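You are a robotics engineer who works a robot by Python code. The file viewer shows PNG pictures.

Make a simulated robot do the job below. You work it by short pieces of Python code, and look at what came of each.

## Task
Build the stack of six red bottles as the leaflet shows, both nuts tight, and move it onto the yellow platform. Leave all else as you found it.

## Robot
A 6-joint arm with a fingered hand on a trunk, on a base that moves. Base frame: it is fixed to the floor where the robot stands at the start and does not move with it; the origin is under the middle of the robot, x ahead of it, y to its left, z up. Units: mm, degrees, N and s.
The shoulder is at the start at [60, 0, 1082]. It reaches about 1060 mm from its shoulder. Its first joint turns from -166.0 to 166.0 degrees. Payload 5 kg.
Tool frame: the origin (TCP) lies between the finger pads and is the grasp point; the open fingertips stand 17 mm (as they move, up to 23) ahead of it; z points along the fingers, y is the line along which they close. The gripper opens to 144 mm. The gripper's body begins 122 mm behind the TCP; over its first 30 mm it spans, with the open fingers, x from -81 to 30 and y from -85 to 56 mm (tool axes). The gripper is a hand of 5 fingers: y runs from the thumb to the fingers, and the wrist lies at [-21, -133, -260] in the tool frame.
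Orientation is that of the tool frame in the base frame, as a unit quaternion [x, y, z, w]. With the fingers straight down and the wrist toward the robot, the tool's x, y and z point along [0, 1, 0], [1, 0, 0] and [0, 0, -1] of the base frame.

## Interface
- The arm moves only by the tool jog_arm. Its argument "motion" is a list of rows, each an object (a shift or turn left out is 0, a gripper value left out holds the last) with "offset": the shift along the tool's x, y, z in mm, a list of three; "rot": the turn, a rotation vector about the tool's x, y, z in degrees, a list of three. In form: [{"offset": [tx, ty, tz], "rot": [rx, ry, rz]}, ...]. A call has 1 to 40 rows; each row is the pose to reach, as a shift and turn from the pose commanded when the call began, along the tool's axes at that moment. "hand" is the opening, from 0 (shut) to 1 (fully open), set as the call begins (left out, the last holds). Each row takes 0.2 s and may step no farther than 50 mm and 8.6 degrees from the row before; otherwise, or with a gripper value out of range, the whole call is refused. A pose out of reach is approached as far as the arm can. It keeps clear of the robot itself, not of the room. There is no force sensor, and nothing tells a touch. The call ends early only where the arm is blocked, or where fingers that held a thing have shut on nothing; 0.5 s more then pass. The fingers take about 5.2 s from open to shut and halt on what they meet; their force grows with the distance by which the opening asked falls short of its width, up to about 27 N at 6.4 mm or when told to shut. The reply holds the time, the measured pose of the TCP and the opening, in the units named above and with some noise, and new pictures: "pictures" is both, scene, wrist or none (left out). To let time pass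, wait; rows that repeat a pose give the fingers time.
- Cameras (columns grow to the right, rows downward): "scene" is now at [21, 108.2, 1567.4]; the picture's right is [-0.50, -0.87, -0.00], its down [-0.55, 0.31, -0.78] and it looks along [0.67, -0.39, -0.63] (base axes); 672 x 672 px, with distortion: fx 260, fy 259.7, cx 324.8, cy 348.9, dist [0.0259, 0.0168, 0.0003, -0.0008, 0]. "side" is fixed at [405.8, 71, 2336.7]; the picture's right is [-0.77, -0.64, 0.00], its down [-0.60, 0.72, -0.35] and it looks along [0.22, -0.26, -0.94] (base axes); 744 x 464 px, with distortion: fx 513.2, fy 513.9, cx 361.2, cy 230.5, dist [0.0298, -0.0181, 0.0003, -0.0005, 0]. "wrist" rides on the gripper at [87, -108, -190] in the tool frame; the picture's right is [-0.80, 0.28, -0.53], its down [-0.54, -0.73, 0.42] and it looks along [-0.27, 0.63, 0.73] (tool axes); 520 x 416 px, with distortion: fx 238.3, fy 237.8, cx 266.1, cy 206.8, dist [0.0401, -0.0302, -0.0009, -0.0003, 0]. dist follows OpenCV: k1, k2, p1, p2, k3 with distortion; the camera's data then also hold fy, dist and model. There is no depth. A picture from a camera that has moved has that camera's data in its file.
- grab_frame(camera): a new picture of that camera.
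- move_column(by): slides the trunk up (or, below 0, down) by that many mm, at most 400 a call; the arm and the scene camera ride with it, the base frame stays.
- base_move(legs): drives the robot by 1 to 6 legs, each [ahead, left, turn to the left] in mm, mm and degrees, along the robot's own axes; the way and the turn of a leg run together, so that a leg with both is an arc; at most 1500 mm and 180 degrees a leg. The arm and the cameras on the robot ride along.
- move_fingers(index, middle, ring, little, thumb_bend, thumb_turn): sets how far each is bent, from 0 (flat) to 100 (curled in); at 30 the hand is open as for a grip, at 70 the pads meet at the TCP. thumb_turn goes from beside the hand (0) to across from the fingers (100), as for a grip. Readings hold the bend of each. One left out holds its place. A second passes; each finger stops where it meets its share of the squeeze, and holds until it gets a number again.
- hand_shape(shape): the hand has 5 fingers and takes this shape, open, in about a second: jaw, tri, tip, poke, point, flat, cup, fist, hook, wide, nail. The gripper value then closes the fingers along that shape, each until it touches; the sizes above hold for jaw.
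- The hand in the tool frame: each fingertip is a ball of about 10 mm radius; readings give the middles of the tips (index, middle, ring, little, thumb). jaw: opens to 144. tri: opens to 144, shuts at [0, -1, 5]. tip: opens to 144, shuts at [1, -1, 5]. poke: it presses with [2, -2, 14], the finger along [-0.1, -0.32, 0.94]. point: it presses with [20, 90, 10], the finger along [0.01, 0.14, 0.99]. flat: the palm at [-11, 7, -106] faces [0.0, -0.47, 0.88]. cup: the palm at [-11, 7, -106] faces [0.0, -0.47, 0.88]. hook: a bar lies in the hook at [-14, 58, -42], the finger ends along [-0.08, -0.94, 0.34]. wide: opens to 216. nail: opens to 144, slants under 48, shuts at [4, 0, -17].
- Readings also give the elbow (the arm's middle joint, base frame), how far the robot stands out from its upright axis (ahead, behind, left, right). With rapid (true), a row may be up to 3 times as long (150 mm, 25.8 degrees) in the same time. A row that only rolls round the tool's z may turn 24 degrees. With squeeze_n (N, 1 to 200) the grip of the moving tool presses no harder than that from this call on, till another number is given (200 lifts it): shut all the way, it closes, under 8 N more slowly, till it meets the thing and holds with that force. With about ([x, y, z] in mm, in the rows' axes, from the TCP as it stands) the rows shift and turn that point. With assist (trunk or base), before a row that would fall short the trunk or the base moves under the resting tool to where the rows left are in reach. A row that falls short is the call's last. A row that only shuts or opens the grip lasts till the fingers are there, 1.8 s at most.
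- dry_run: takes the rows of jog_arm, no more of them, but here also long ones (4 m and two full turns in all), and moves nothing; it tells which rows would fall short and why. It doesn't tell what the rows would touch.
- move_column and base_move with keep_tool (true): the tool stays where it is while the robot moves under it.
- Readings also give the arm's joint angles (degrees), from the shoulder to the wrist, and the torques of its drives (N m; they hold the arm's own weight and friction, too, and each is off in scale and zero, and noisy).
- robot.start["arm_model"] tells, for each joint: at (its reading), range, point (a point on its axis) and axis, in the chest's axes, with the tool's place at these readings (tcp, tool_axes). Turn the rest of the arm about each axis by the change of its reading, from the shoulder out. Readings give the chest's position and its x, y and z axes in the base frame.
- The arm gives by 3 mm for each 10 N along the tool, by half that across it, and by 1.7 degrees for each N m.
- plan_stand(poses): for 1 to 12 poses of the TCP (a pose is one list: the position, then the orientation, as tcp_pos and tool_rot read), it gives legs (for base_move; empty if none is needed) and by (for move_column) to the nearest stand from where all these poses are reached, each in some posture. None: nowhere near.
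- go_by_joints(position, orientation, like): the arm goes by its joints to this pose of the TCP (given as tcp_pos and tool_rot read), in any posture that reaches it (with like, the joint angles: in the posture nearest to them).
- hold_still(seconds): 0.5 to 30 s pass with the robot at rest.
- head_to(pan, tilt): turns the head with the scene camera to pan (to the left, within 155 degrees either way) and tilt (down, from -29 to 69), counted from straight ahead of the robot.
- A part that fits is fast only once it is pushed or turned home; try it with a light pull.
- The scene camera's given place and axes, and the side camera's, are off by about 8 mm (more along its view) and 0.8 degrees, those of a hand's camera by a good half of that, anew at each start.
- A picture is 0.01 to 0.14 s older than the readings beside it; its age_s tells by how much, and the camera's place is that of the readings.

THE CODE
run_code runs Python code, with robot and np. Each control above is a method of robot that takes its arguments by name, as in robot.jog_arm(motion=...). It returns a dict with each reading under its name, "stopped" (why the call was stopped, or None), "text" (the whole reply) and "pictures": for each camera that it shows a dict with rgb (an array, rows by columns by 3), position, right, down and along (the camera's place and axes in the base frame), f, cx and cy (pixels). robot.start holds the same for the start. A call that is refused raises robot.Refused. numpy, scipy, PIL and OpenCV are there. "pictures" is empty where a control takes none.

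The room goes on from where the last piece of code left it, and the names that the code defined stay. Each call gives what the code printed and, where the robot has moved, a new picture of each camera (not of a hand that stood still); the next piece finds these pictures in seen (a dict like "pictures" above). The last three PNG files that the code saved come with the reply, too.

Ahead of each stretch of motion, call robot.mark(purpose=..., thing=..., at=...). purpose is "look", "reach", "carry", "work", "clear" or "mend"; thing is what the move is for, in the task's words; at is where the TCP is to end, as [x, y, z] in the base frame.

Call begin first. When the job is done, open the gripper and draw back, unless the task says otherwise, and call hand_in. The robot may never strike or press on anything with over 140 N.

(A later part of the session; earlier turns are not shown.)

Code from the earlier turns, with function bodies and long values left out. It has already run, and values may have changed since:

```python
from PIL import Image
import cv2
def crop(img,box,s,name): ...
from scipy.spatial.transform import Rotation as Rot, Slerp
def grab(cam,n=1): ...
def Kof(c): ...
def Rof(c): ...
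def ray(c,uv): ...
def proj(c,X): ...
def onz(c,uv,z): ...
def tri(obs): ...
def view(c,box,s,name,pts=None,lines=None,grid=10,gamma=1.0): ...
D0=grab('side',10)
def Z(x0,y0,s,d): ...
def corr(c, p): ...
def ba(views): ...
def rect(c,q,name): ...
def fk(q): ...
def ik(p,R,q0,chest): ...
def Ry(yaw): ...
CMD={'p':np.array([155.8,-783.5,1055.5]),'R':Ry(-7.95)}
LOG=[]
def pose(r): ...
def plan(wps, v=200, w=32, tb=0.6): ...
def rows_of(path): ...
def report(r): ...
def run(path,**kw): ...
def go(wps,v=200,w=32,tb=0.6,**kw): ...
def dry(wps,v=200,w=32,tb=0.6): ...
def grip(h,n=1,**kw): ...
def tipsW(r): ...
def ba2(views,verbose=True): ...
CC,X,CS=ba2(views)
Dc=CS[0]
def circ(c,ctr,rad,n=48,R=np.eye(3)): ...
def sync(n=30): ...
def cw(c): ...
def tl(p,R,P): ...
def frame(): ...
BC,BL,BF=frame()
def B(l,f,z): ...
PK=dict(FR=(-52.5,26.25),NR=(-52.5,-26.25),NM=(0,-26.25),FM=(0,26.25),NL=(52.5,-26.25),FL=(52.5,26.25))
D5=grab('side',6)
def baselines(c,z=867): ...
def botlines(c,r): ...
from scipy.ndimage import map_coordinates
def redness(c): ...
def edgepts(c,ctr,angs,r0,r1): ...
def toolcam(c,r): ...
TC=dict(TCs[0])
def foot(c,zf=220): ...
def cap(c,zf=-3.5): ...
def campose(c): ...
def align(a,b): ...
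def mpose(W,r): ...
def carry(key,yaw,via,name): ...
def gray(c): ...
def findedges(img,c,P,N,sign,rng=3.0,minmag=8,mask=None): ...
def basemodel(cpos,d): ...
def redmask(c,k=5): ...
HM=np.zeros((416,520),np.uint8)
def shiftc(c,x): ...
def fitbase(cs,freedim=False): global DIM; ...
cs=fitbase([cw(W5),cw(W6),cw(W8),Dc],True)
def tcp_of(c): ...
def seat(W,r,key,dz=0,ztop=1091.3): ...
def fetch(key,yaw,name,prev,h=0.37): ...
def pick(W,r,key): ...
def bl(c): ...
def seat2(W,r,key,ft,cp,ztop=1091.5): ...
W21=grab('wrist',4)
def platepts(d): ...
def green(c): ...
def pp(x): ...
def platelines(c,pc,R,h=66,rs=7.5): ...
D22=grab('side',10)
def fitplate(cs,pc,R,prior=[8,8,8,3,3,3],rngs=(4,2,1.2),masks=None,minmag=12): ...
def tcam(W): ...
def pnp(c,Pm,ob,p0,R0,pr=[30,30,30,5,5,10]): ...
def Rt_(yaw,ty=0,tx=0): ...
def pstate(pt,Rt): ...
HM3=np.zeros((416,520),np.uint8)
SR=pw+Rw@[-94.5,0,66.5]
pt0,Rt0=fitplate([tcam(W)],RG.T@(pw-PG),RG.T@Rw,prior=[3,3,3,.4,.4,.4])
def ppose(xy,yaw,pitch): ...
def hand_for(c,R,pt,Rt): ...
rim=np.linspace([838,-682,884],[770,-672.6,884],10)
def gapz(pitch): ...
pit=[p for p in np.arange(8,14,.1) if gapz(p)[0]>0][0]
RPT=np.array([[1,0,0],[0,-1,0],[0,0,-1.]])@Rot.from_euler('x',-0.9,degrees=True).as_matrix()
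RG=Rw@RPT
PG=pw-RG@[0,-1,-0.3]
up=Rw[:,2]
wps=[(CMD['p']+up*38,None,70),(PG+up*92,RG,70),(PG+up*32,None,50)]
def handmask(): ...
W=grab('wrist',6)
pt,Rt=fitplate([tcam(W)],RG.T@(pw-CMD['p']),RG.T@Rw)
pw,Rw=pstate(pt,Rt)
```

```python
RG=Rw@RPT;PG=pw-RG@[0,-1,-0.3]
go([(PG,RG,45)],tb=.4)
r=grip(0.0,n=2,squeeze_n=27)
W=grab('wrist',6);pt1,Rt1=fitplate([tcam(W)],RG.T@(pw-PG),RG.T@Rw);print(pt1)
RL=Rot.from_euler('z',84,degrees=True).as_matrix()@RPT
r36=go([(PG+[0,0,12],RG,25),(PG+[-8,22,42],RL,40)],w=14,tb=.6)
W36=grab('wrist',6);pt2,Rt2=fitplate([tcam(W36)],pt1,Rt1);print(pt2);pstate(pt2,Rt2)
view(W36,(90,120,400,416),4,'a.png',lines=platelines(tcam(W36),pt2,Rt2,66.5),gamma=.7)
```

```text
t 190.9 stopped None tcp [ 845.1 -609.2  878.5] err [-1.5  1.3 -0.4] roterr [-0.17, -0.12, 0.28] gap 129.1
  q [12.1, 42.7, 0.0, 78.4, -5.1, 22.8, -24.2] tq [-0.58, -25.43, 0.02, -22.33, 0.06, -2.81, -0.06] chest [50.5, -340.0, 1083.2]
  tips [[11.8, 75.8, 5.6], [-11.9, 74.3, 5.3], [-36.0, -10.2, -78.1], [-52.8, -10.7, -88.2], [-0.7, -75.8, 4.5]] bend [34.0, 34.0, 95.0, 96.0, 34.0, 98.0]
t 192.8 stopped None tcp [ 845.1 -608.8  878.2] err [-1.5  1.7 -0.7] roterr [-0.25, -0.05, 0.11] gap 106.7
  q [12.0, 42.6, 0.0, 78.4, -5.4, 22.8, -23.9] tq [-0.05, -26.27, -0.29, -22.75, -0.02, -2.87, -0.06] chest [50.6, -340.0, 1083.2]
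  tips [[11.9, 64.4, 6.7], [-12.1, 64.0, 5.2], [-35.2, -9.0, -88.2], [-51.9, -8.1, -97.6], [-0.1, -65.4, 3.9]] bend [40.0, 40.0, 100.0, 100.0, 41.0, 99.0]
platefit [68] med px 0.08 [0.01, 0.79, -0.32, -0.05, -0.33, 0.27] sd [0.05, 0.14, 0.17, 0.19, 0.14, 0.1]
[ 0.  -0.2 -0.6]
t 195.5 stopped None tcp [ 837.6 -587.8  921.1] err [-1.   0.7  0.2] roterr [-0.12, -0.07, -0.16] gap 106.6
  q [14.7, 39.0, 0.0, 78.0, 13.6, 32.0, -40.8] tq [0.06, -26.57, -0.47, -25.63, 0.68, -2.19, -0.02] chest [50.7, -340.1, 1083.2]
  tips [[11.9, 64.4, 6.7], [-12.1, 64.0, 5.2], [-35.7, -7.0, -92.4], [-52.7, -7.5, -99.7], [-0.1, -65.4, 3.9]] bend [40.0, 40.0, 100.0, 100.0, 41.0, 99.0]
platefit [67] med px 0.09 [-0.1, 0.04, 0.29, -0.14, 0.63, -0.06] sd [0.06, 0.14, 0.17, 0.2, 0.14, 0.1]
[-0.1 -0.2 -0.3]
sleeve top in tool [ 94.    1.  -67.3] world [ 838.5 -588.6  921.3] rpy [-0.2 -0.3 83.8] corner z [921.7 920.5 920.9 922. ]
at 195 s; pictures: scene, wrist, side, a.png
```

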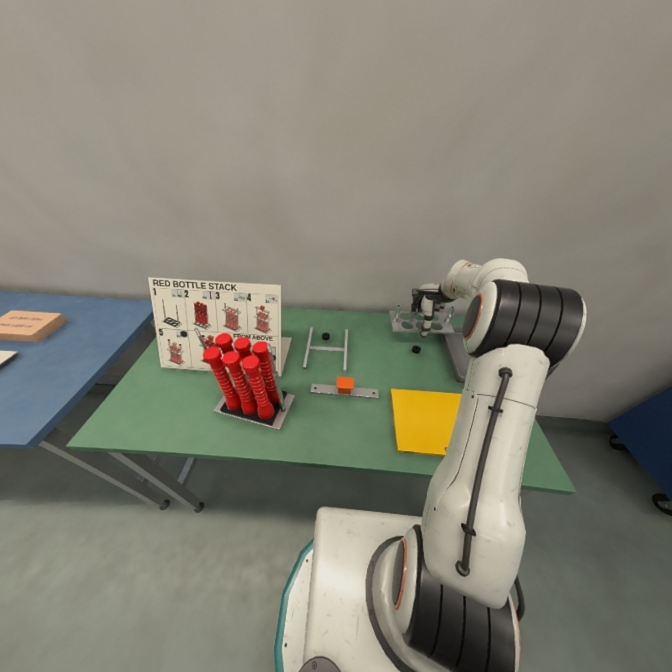

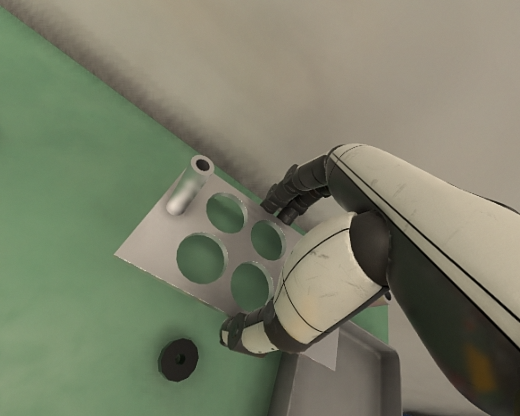

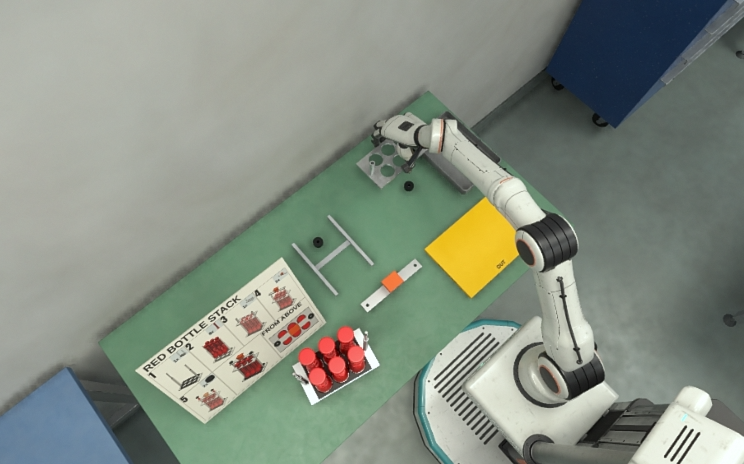

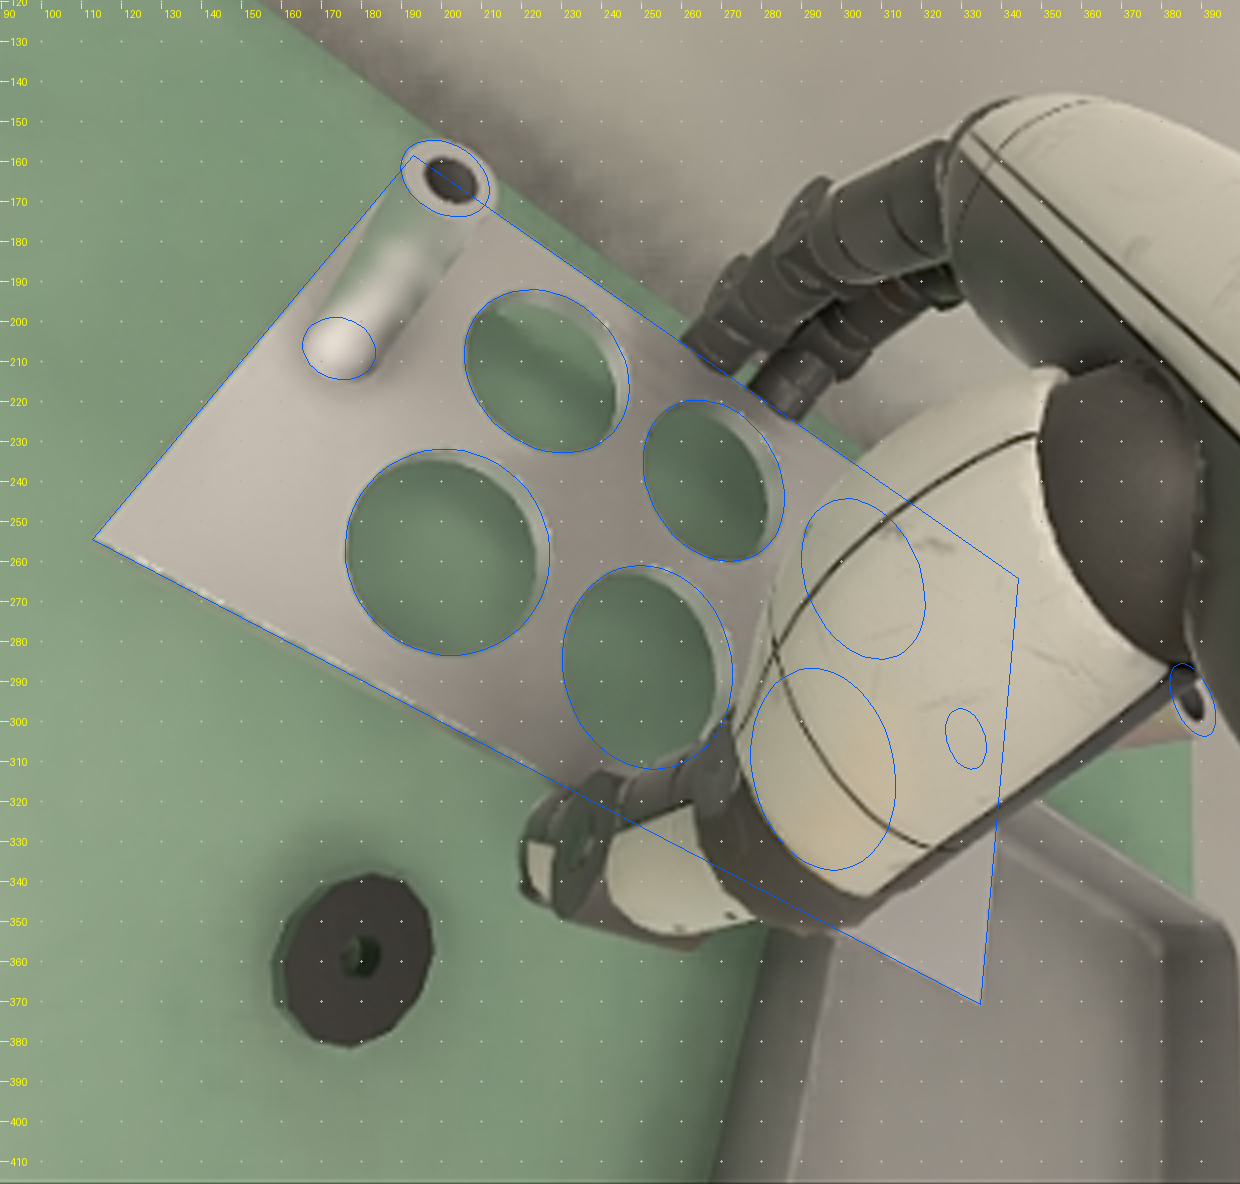

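```python
robot.mark(purpose='carry',thing='hole plate',at=list(B(0,0,1050)))
RB=np.array([BL,-BF,[0,0,1]]).T;print(np.linalg.det(RB))
ph,Rh=hand_for(B(-28,0,1166),RB,pt2,Rt2)
wps=[([640,-360,1150],Rh,150),(B(-170,0,1178),None,150),(ph,None,110)]
pa=dry(wps,tb=.8);print(np.array([[(p-BC)@BL,(p-BC)@BF,p[2]] for p,R in pa])[10:])
r37=go(wps,tb=.8)
W37=grab('wrist',8);D37=grab('side',8);S37=grab('scene',8)
pt3,Rt3=fitplate([tcam(W37)],pt2,Rt2);print(pt3);pw,Rw=pstate(pt3,Rt3)
def rodlines(c): return [circ(c,B(s*94,0,z),r_) for s in (-1,1) for z,r_ in ((1136.6,4),(857,7))]
view(W37,(90,130,360,400),4.5,'a.png',lines=rodlines(cw(W37))+baselines(cw(W37))[6:7]+[circ(cw(W37),B(*PK[k],1092),19.5) for k in PK],gamma=.8)
view(D37,(280,300,400,410),9,'b.png',lines=platelines(Dc,pw,Rw,66.5)+rodlines(Dc))
```

```text
1.0
32 every row is in reach
fingertips at the last pose, as now bent (base frame): [[610.0, -32.0, 1159.0], [602.0, -55.0, 1160.0], [526.0, -53.0, 1256.0], [519.0, -68.0, 1264.0], [484.0, -1.0, 1159.0]]
[[-358.7  281.5 1080.3]
 [-347.2  261.1 1098.1]
 [-335.6  240.6 1115.8]
 [-323.2  219.6 1131.3]
 [-309.5  197.7 1143.3]
 [-294.5  175.1 1151.8]
 [-278.2  151.7 1156.9]
 [-261.2  127.9 1160.2]
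 [-244.2  104.  1163.5]
 [-227.2   80.2 1166.8]
 [-210.2   56.3 1170.2]
 [-192.9   34.  1173.2]
 [-174.6   17.2 1174.9]
 [-155.2    6.  1175.5]
 [-134.7    0.6 1174.8]
 [-113.2    0.1 1173.1]
 [ -91.7    0.1 1171.2]
 [ -70.2    0.1 1169.3]
 [ -51.9    0.1 1167.8]
 [ -38.8    0.2 1166.6]
 [ -30.8    0.2 1165.9]
 [ -27.9    0.2 1165.7]]
t 202.9 stopped None tcp [ 545.   -20.8 1164.1] err [-1.5  2.7 -1.6] roterr [-0.22, 0.04, -0.21] gap 107.3
  q [-57.5, 1.9, 0.0, 95.0, -62.0, 85.7, 52.3] tq [-0.03, -16.03, -0.06, -24.42, -2.76, -2.22, -0.09] chest [50.1, -338.3, 1081.3]
  tips [[13.2, 64.1, 5.5], [-12.8, 64.2, 6.2], [-35.7, -5.7, -93.7], [-52.7, -7.5, -99.7], [-0.1, -65.4, 3.9]] bend [40.0, 40.0, 100.0, 100.0, 41.0, 99.0]
platefit [62] med px 0.09 [0.17, -0.28, 0.24, 0.19, 0.29, 0.15] sd [0.06, 0.16, 0.18, 0.21, 0.15, 0.11]
[ 0.1 -0.5 -0.1]
sleeve top in tool [ 93.9   1.2 -67.6] world [ 546.1  -23.3 1165.8] rpy [ 0.2 -0.3 70.2] corner z [1166.5 1165.4 1165.  1166.1]
at 203 s; pictures: scene, wrist, side, a.png, b.png
```

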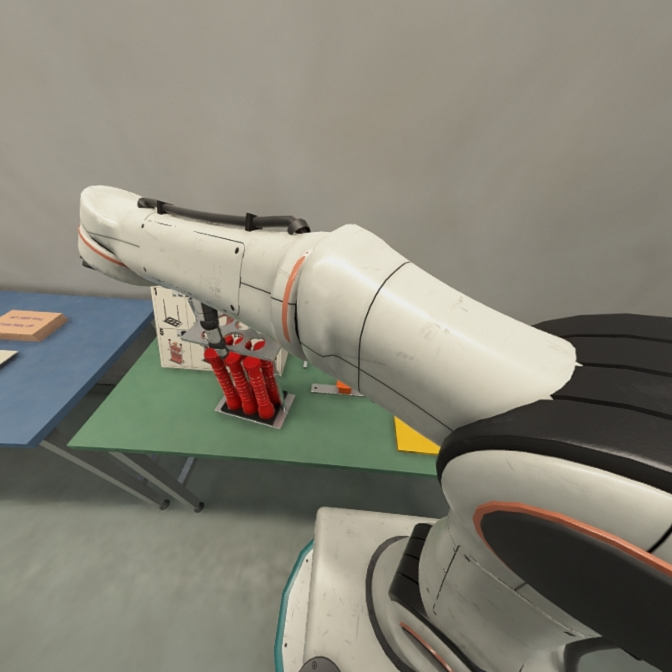

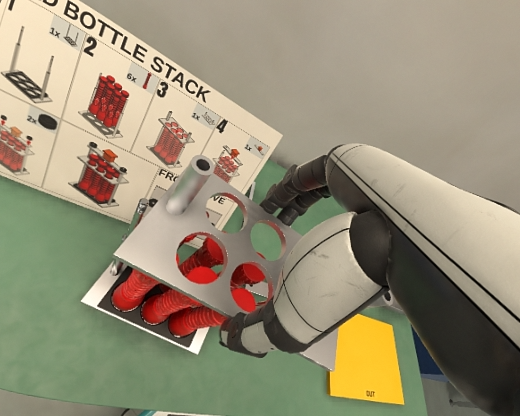

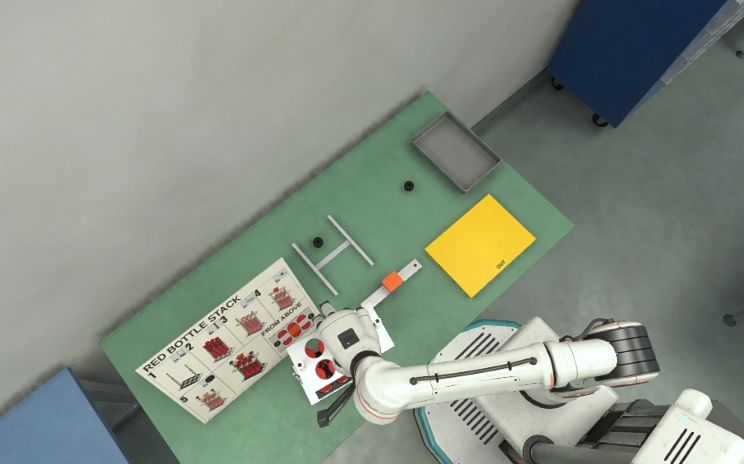

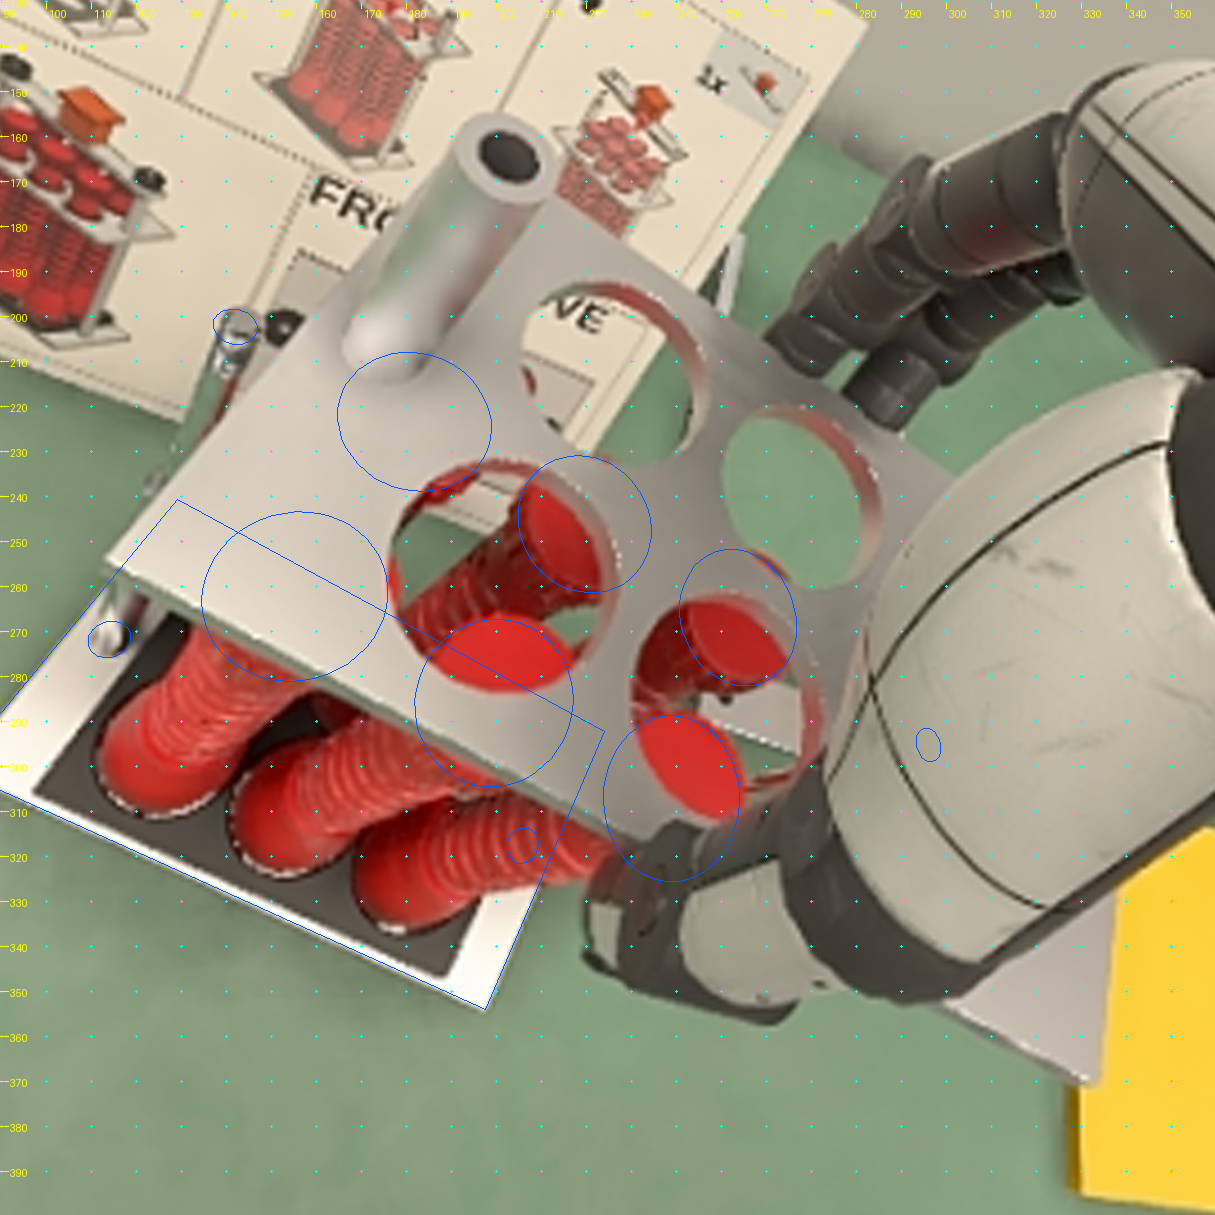

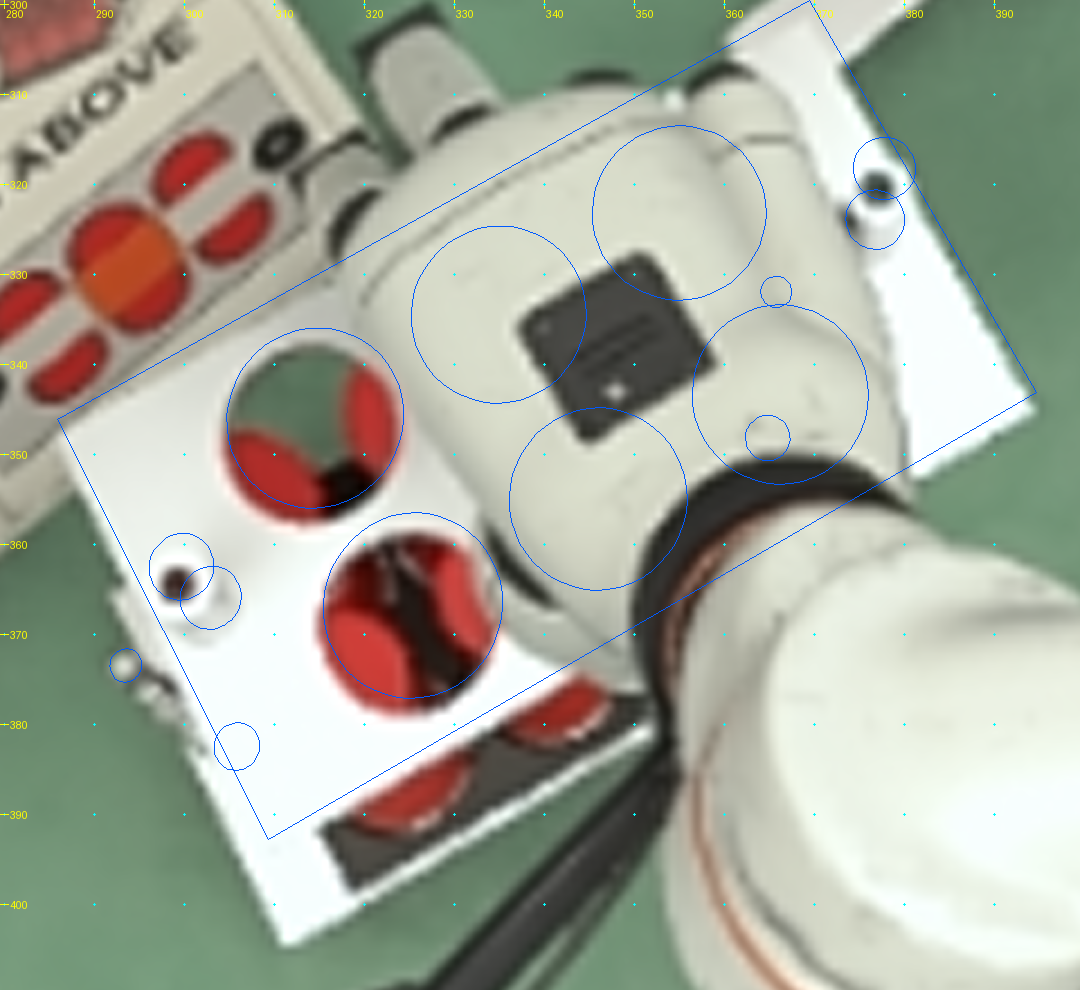

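```python
def blob(c,uv,dark=True,rad=2.6,it=4):
    g=gray(c);uv=np.array(uv,float);s=np.arange(-rad,rad+.01,.1);dx,dy=np.meshgrid(s,s);m=dx**2+dy**2<rad**2
    for _ in range(it):
        v=map_coordinates(g,[uv[1]+dy[m],uv[0]+dx[m]],order=3);v=-v if dark else v
        w=np.clip(v-(v.max()+np.percentile(v,20))/2,0,None);uv=uv+[w@dx[m]/w.sum(),w@dy[m]/w.sum()]
    return uv
def lf(P): P=np.array(P)-BC;return np.array([P@BL,P@BF])
np.set_printoptions(precision=2,suppress=True)
for D in (D0,D22,D5): print([lf(onz(Dc,blob(D,u,False,2.0),1136.6)) for u in ((293.2,373.6),(365.7,332))])
RODS=np.array([np.mean([blob(D,u,False,2.0) for D in (D0,D22)],0) for u in ((293.2,373.6),(365.7,332))])
hs=[blob(D37,u) for u in ((299.2,364.3),(377,320.3))]
print('sleeves',[lf(onz(Dc,h,1164.3+67)) for h in hs])
m=np.zeros((464,744),np.uint8);cv2.fillPoly(m,[np.array([(300,290),(380,290),(371,312),(384,352),(384,420),(345,378),(335,374),(327,350),(314,332)])],1)
pS,RS=fitplate([dict(Dc,rgb=D37['rgb'])],pw+[-1.7,4,-1.5],Rw,prior=[4,4,.5,.2,.2,1],rngs=(2,1.2),masks=[m>0])
print('side plate',lf(pS),[lf(pS+RS@[s*94,0,-8]) for s in (1,-1)],pS[2])
im=Image.new('RGB',(1200,800))
def tile(c,uv,half,pos,**kw):
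    x0,y0=int(uv[0])-half,int(uv[1])-half;view(c,(x0,y0,x0+2*half,y0+2*half),200/half,'/tmp/t.png',grid=5,**kw);im.paste(Image.open('/tmp/t.png'),pos)
tile(D22,RODS[0],8,(0,0),pts=RODS);tile(D22,RODS[1],8,(400,0),pts=RODS);tile(D37,hs[0],8,(0,400),pts=hs);tile(D37,hs[1],8,(400,400),pts=hs);tile(W37,(142,204),12,(800,0));tile(W21,(250,206),12,(800,400))
im.save('a.png')
```

```text
[array([94.16,  0.16]), array([-93.88,  -0.32])]
[array([94.44,  0.24]), array([-93.99,  -0.34])]
[array([94.44,  0.26]), array([-93.97,  -0.24])]
sleeves [array([69.17, -2.59]), array([-118.94,   -3.64])]
platefit [72] med px 0.1 [-0.34, -0.28, 0.18, -0.01, 0.01, -0.07] sd [0.19, 0.15, 0.57, 0.2, 0.2, 0.14]
side plate [-25.02  -3.45] [array([69.02, -3.11]), array([-118.98,   -3.85])] 1164.4386220256956
at 203 s; pictures: t.png, a.png
```

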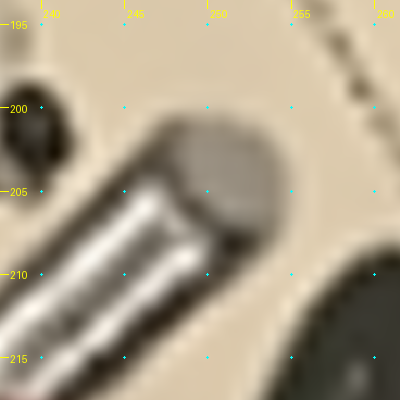

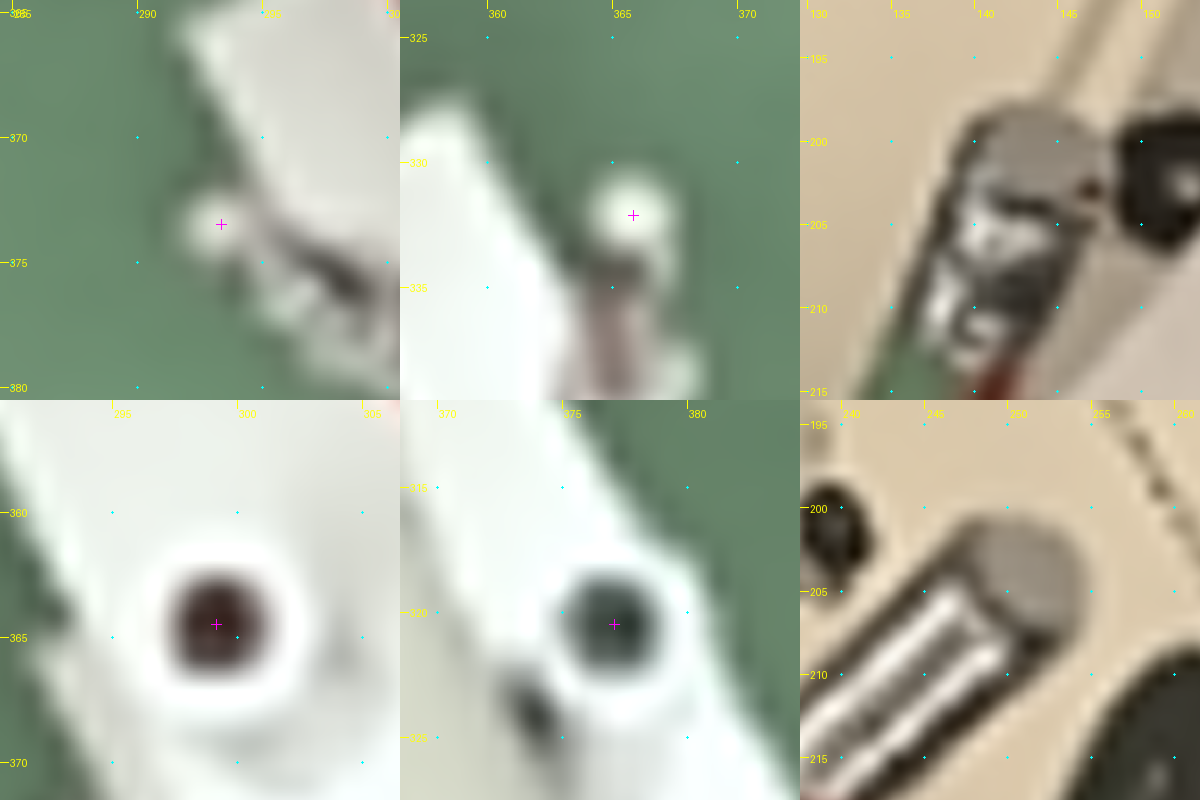

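```python
d=ray(TC,(143.8,200.6));o=Rt3.T@(TC['position']-pt3);d=Rt3.T@d
for h in (26.8,27.8,28.8): print('rod in plate frame (l,-f)',o+d*(-h-o[2])/d[2])
A=Rot.from_rotvec(np.radians(0.1)*np.array([0,0,1])).as_matrix()
r38=go([(CMD['p']+23*BL+3.3*BF+[0,0,-6],A@CMD['R'],45),(CMD['p']+25.15*BL+3.33*BF+[0,0,-16.5],None,25)],tb=.5)
def chk(z):
    D=grab('side',8);p0=B(0,0,z)
    hs=[blob(D,proj(Dc,B(s*94,0,z+67))) for s in (1,-1)];print('sleeves',[lf(onz(Dc,h,z+67)) for h in hs])
    return D,hs
D38,hs=chk(1147.9);W38=grab('wrist',6);S38=grab('scene',6)
pt4,Rt4=fitplate([tcam(W38)],pt3,Rt3);pw,Rw=pstate(pt4,Rt4)
m=np.zeros((464,744),np.uint8);cv2.fillPoly(m,[np.array([(300,290),(380,290),(371,312),(384,352),(384,420),(345,378),(335,374),(327,350),(314,332)])+[-9,5]],1)
pS,RS=fitplate([dict(Dc,rgb=D38['rgb'])],B(0,0,1147.9),Rw,prior=[4,4,.3,.2,.2,1],rngs=(2,1.2),masks=[m>0])
print('side plate',lf(pS),[lf(pS+RS@[s*94,0,-8]) for s in (1,-1)],pS[2])
view(D38,(270,300,390,410),9,'b.png',lines=platelines(Dc,pS,RS,66.5),pts=hs)
view(W38,(90,130,360,400),4.5,'a.png',gamma=.8)
```

```text
rod in plate frame (l,-f) [120.09  -3.62 -26.8 ]
rod in plate frame (l,-f) [120.24  -4.13 -27.8 ]
rod in plate frame (l,-f) [120.39  -4.65 -28.8 ]
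t 204.7 stopped None tcp [ 557.     0.2 1146.4] err [-1.11  1.12 -2.77] roterr [-0.15, -0.05, -0.21] gap 107.3
  q [-58.1, 5.9, 0.0, 92.7, -61.9, 84.5, 54.4] tq [-0.44, -16.6, -0.29, -24.77, -2.91, -1.95, -0.02] chest [50.2, -338.2, 1081.3]
  tips [[13.2, 64.1, 5.5], [-12.8, 64.2, 6.2], [-35.7, -5.7, -93.7], [-52.7, -7.5, -99.7], [-0.1, -65.4, 3.9]] bend [40.0, 40.0, 100.0, 100.0, 41.0, 99.0]
sleeves [array([93.77,  1.44]), array([-95.31,   0.38])]
platefit [63] med px 0.1 [0.06, 0.1, -0.08, -0.07, 0.03, -0.03] sd [0.07, 0.17, 0.21, 0.22, 0.16, 0.11]
sleeve top in tool [ 93.89   1.14 -67.71] world [ 557.82   -0.67 1149.34] rpy [ 0.12 -0.32 70.36] corner z [1150.07 1148.85 1148.61 1149.83]
platefit [79] med px 0.11 [0.28, -1.31, 0.07, -0.01, 0.02, -0.28] sd [0.18, 0.14, 0.32, 0.2, 0.2, 0.13]
side plate [-1.14  0.7 ] [array([92.9 ,  1.17]), array([-95.09,   0.2 ])] 1147.9683298265209
at 205 s; pictures: scene, wrist, side, b.png, a.png
```

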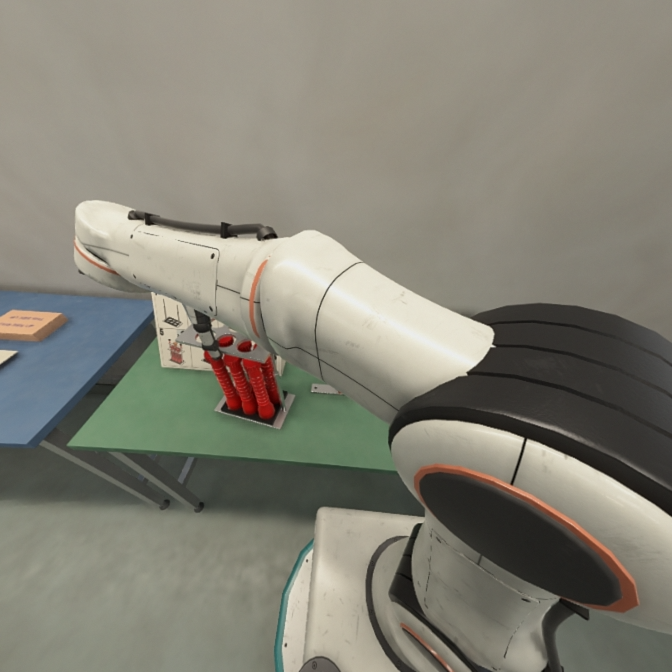

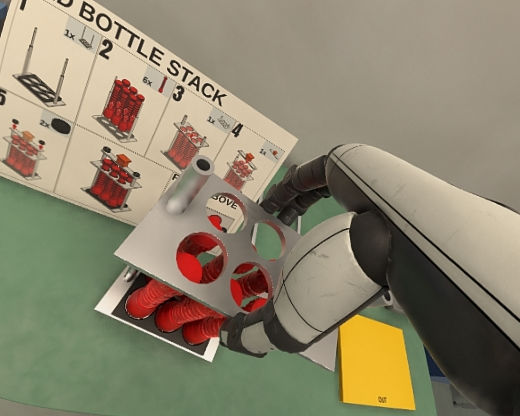

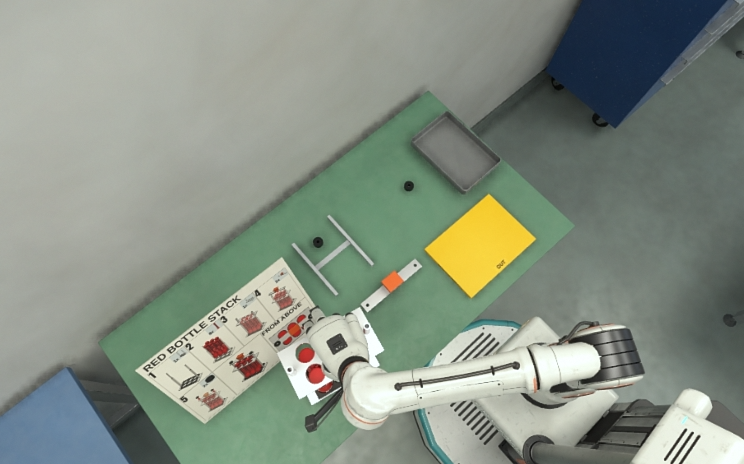

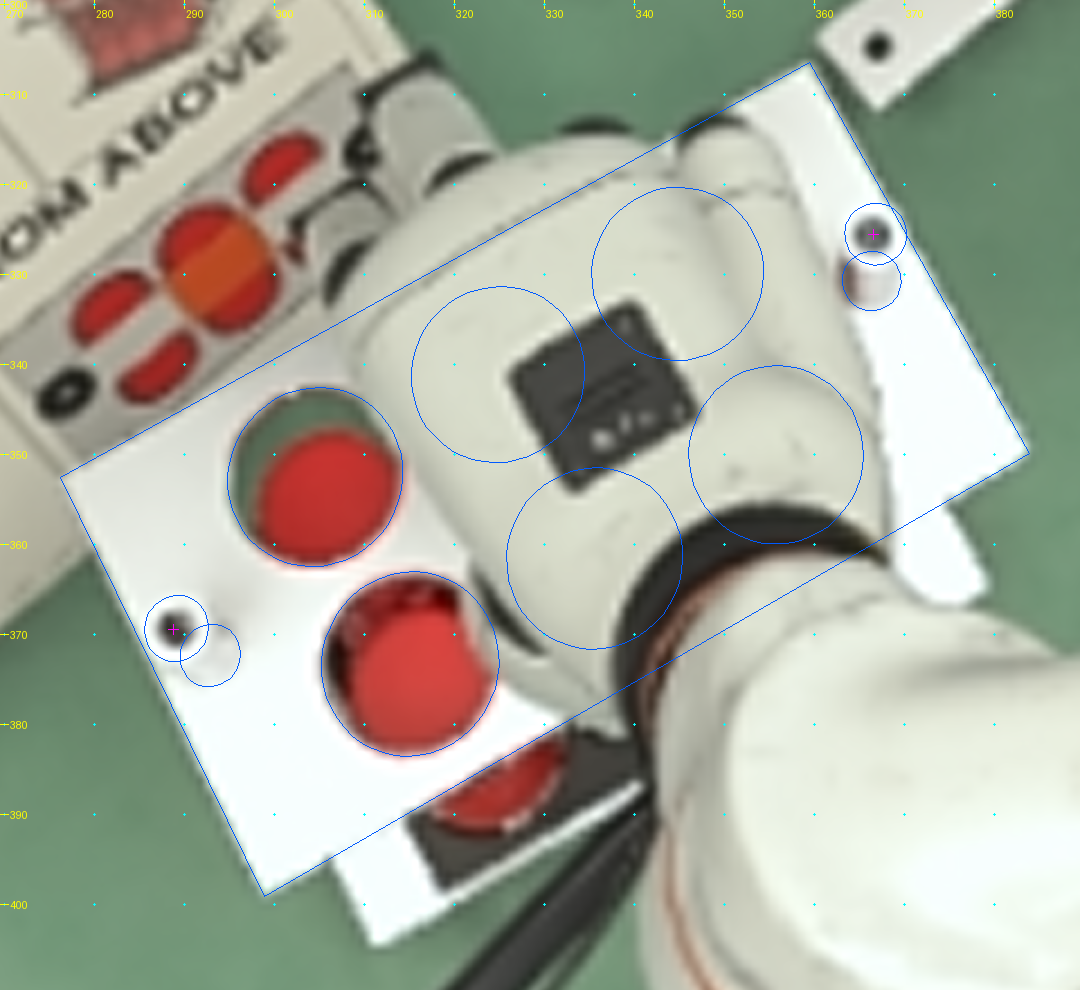

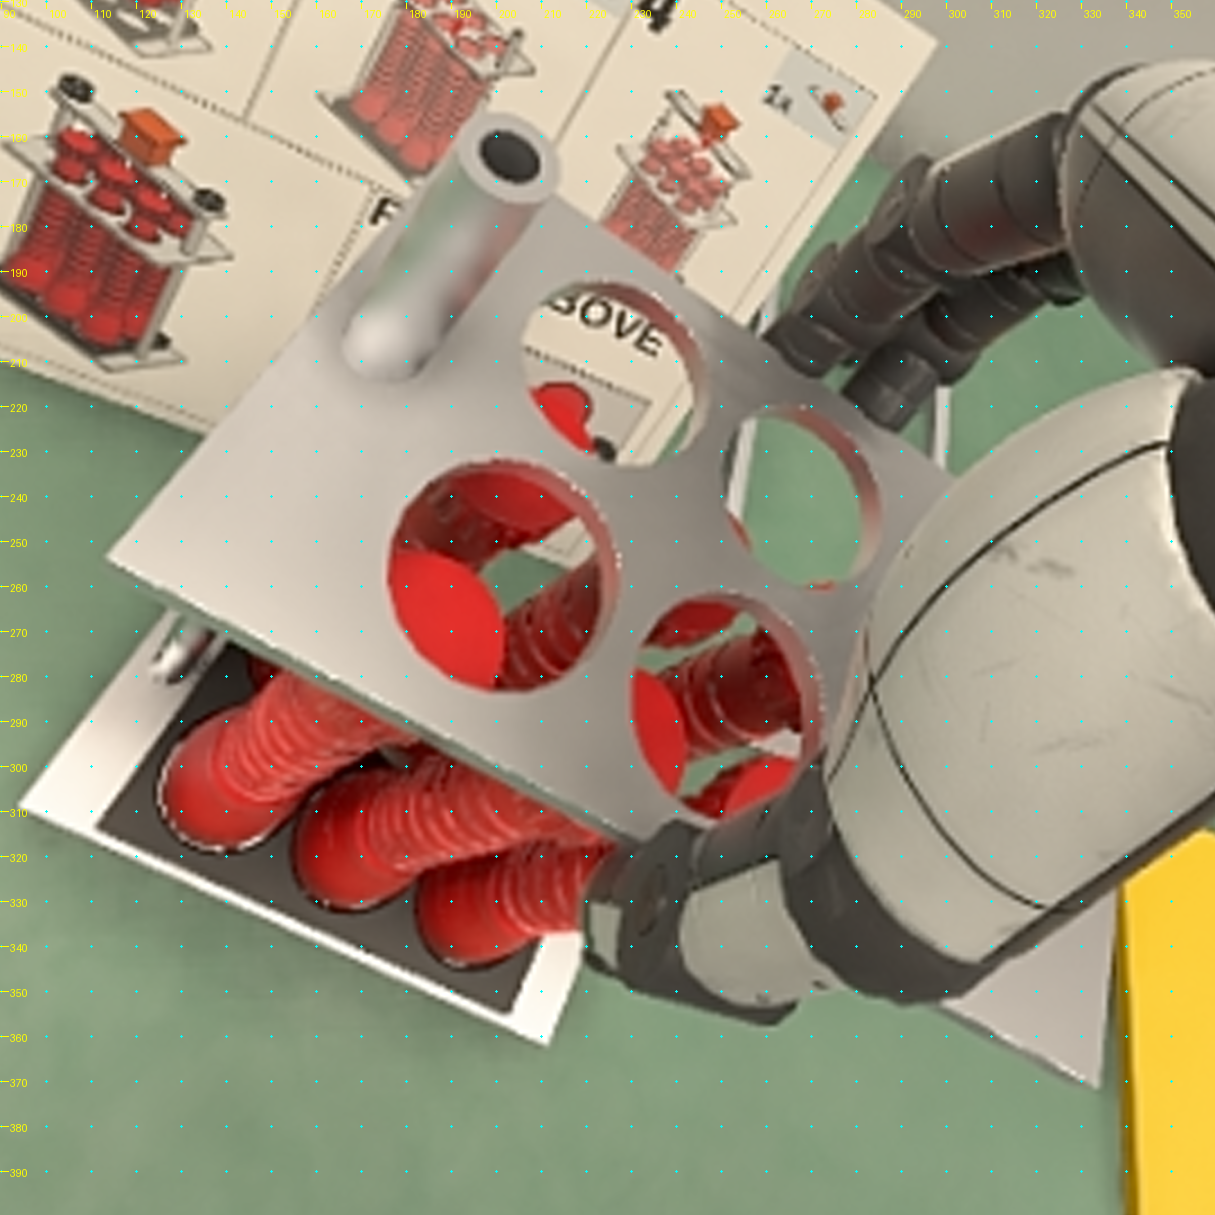

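```python
p1=CMD['p']+1.5*BL-0.45*BF
r39=go([(p1+[0,0,-.5],None,4),(p1+[0,0,-8],None,8)],tb=.3)
D39,hs=chk(1139.5);W39=grab('wrist',6)
pt5,Rt5=fitplate([tcam(W39)],pt4,Rt4);pw,Rw=pstate(pt5,Rt5);print(campose(W38)[0],campose(W39)[0])
view(D39,(270,300,390,410),9,'b.png',pts=hs)
```

```text
t 206.6 stopped None tcp [ 557.4    1.7 1139.6] err [-0.79  1.05 -1.57] roterr [-0.13, 0.11, -0.22] gap 107.4
  q [-58.2, 6.3, 0.0, 93.3, -61.8, 83.5, 55.4] tq [0.12, -17.34, -0.42, -24.51, -2.88, -2.04, 0.03] chest [50.2, -338.1, 1081.3]
  tips [[13.2, 64.1, 5.5], [-12.8, 64.2, 6.2], [-35.7, -5.7, -93.7], [-52.7, -7.5, -99.7], [-0.1, -65.4, 3.9]] bend [40.0, 40.0, 100.0, 100.0, 41.0, 99.0]
sleeves [array([95.59,  0.47]), array([-93.24,  -0.06])]
platefit [64] med px 0.09 [-0.1, -0.13, 0.09, 0.03, -0.06, 0.04] sd [0.07, 0.18, 0.19, 0.21, 0.15, 0.11]
sleeve top in tool [ 93.86   1.12 -67.52] world [ 557.74    0.84 1141.25] rpy [ 0.15 -0.27 70.32] corner z [1141.9 1140.9 1140.6 1141.6]
[ 557.09   -1.2  1147.14] [ 558.34    2.25 1139.53]
at 207 s; pictures: scene, wrist, side, b.png
```

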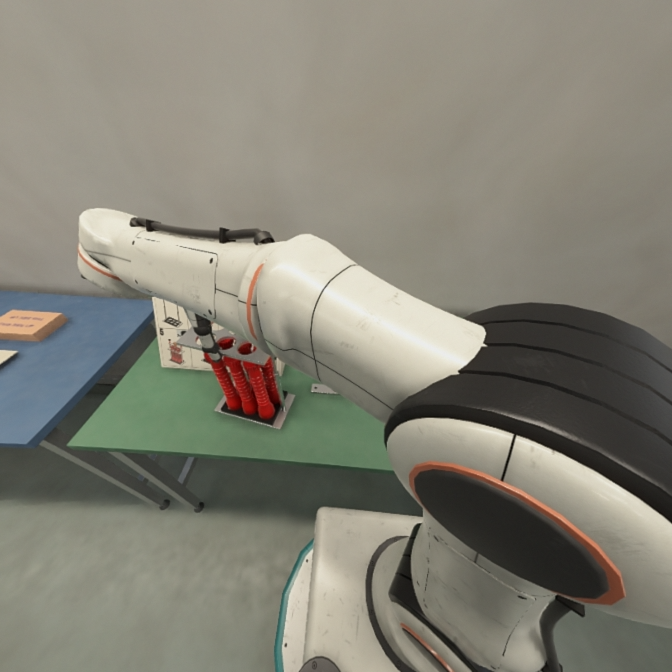

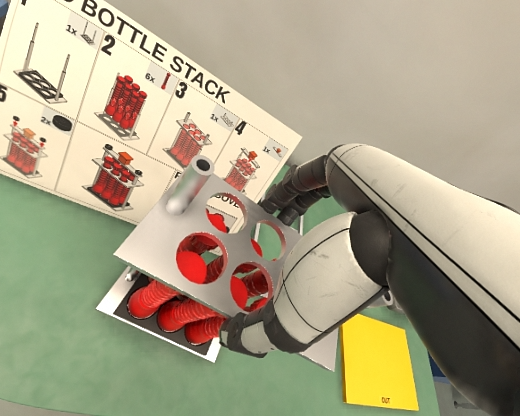

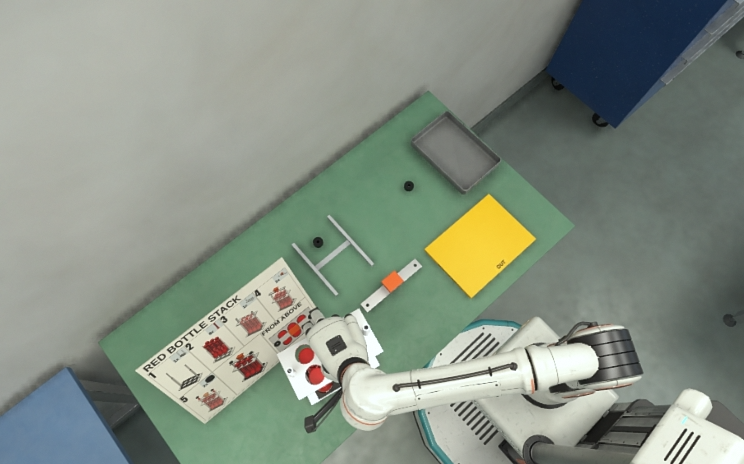

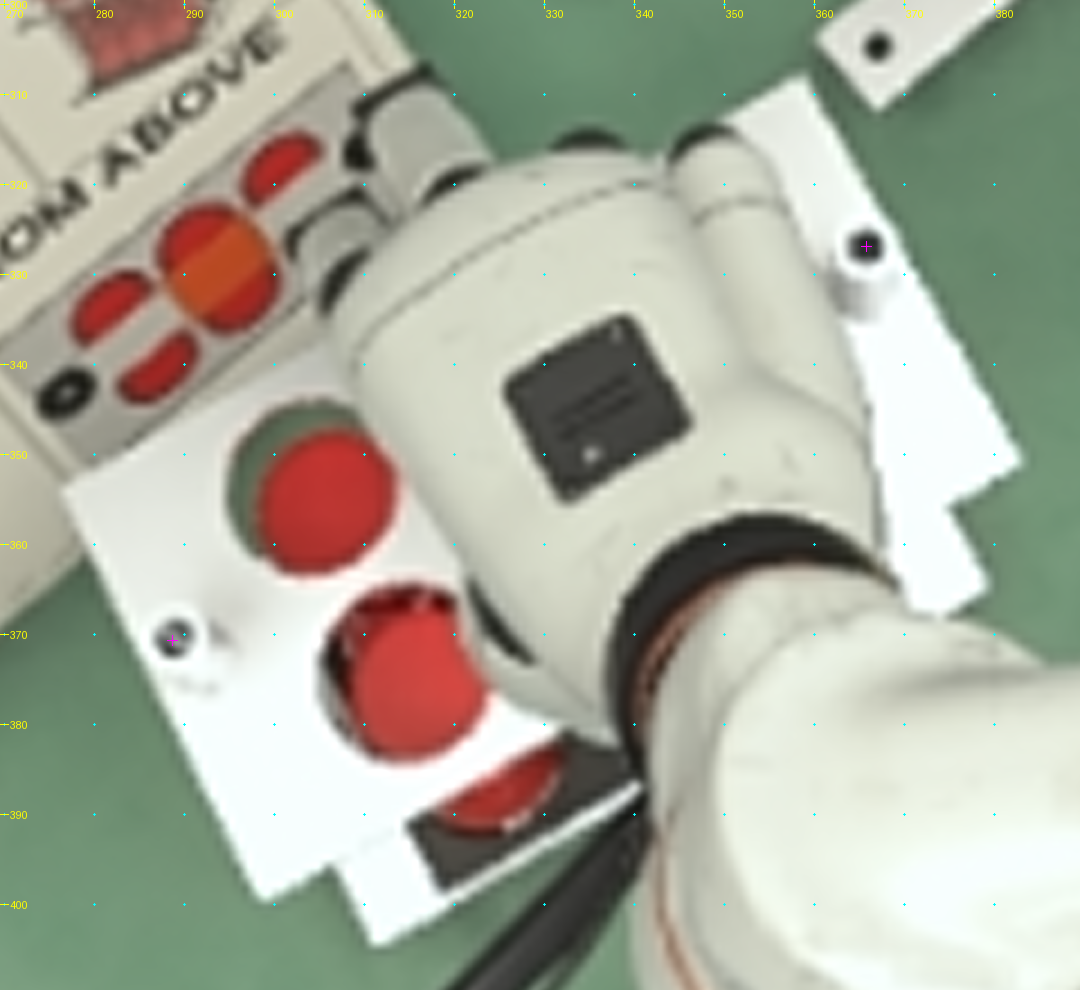

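```python
def zon(c,uv,l):
    zs=np.arange(980,1160,.2);e=[np.linalg.norm(proj(c,B(l,0,z))-uv) for z in zs];return round(zs[np.argmin(e)],1),round(min(e),1)
print('shoulder',zon(cs[0],(99,224),94),zon(cs[1],(98.8,212.5),94),zon(CS[3],(210,357.3),94))
r=go([(CMD['p']-0.4*BL+[0,0,-9],None,14)],tb=.3)
assert r['tcp_pos'][2]-CMD['p'][2]<0.8 and r['joint torques'][3]<-22.8
r40=go([(np.r_[CMD['p'][:2],1106],None,25),(np.r_[CMD['p'][:2],1097],None,10)],tb=.4)
W40=grab('wrist',6);pt5,Rt5=fitplate([tcam(W40)],pt4,Rt4);pw,Rw=pstate(pt5,Rt5)
D40,hs=chk(1095.5)
view(W40,(90,130,360,400),4.5,'a.png',gamma=.8)
```

```text
shoulder (np.float64(1032.2), np.float64(0.3)) (np.float64(1035.0), np.float64(0.1)) (np.float64(1034.8), np.float64(0.1))
t 207.9 stopped None tcp [ 556.4    0.5 1131.2] err [-1.66  0.23 -0.97] roterr [-0.31, -0.03, -0.06] gap 107.5
  q [-58.2, 6.2, 0.0, 94.6, -61.6, 82.3, 56.7] tq [-0.15, -17.28, -0.36, -25.26, -2.76, -1.72, -0.11] chest [50.2, -338.2, 1081.3]
  tips [[13.2, 64.1, 5.5], [-12.8, 64.2, 6.2], [-35.7, -5.7, -93.7], [-52.7, -7.5, -99.7], [-0.1, -65.4, 3.9]] bend [40.0, 40.0, 100.0, 100.0, 41.0, 99.0]
t 210.4 stopped None tcp [ 557.1    1.2 1095.1] err [-0.96  0.93 -1.9 ] roterr [-0.15, -0.05, -0.05] gap 107.5
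  q [-58.2, 7.1, 0.0, 98.6, -61.2, 77.5, 61.7] tq [-0.57, -17.2, -0.43, -24.62, -2.84, -1.44, -0.04] chest [50.2, -338.2, 1081.3]
  tips [[13.2, 64.1, 5.5], [-12.8, 64.2, 6.2], [-35.7, -5.7, -93.7], [-52.7, -7.5, -99.7], [-0.1, -65.4, 3.9]] bend [40.0, 40.0, 100.0, 100.0, 41.0, 99.0]
platefit [67] med px 0.12 [-0.01, -0.28, -0.09, -0.15, -0.35, 0.04] sd [0.07, 0.15, 0.23, 0.29, 0.16, 0.11]
sleeve top in tool [ 94.29   0.76 -67.23] world [ 557.49    0.6  1097.26] rpy [-0.03  0.02 70.31] corner z [1097.19 1097.28 1097.34 1097.25]
sleeves [array([94.61,  1.09]), array([-93.34,   0.41])]
at 210 s; pictures: scene, wrist, side, a.png
```

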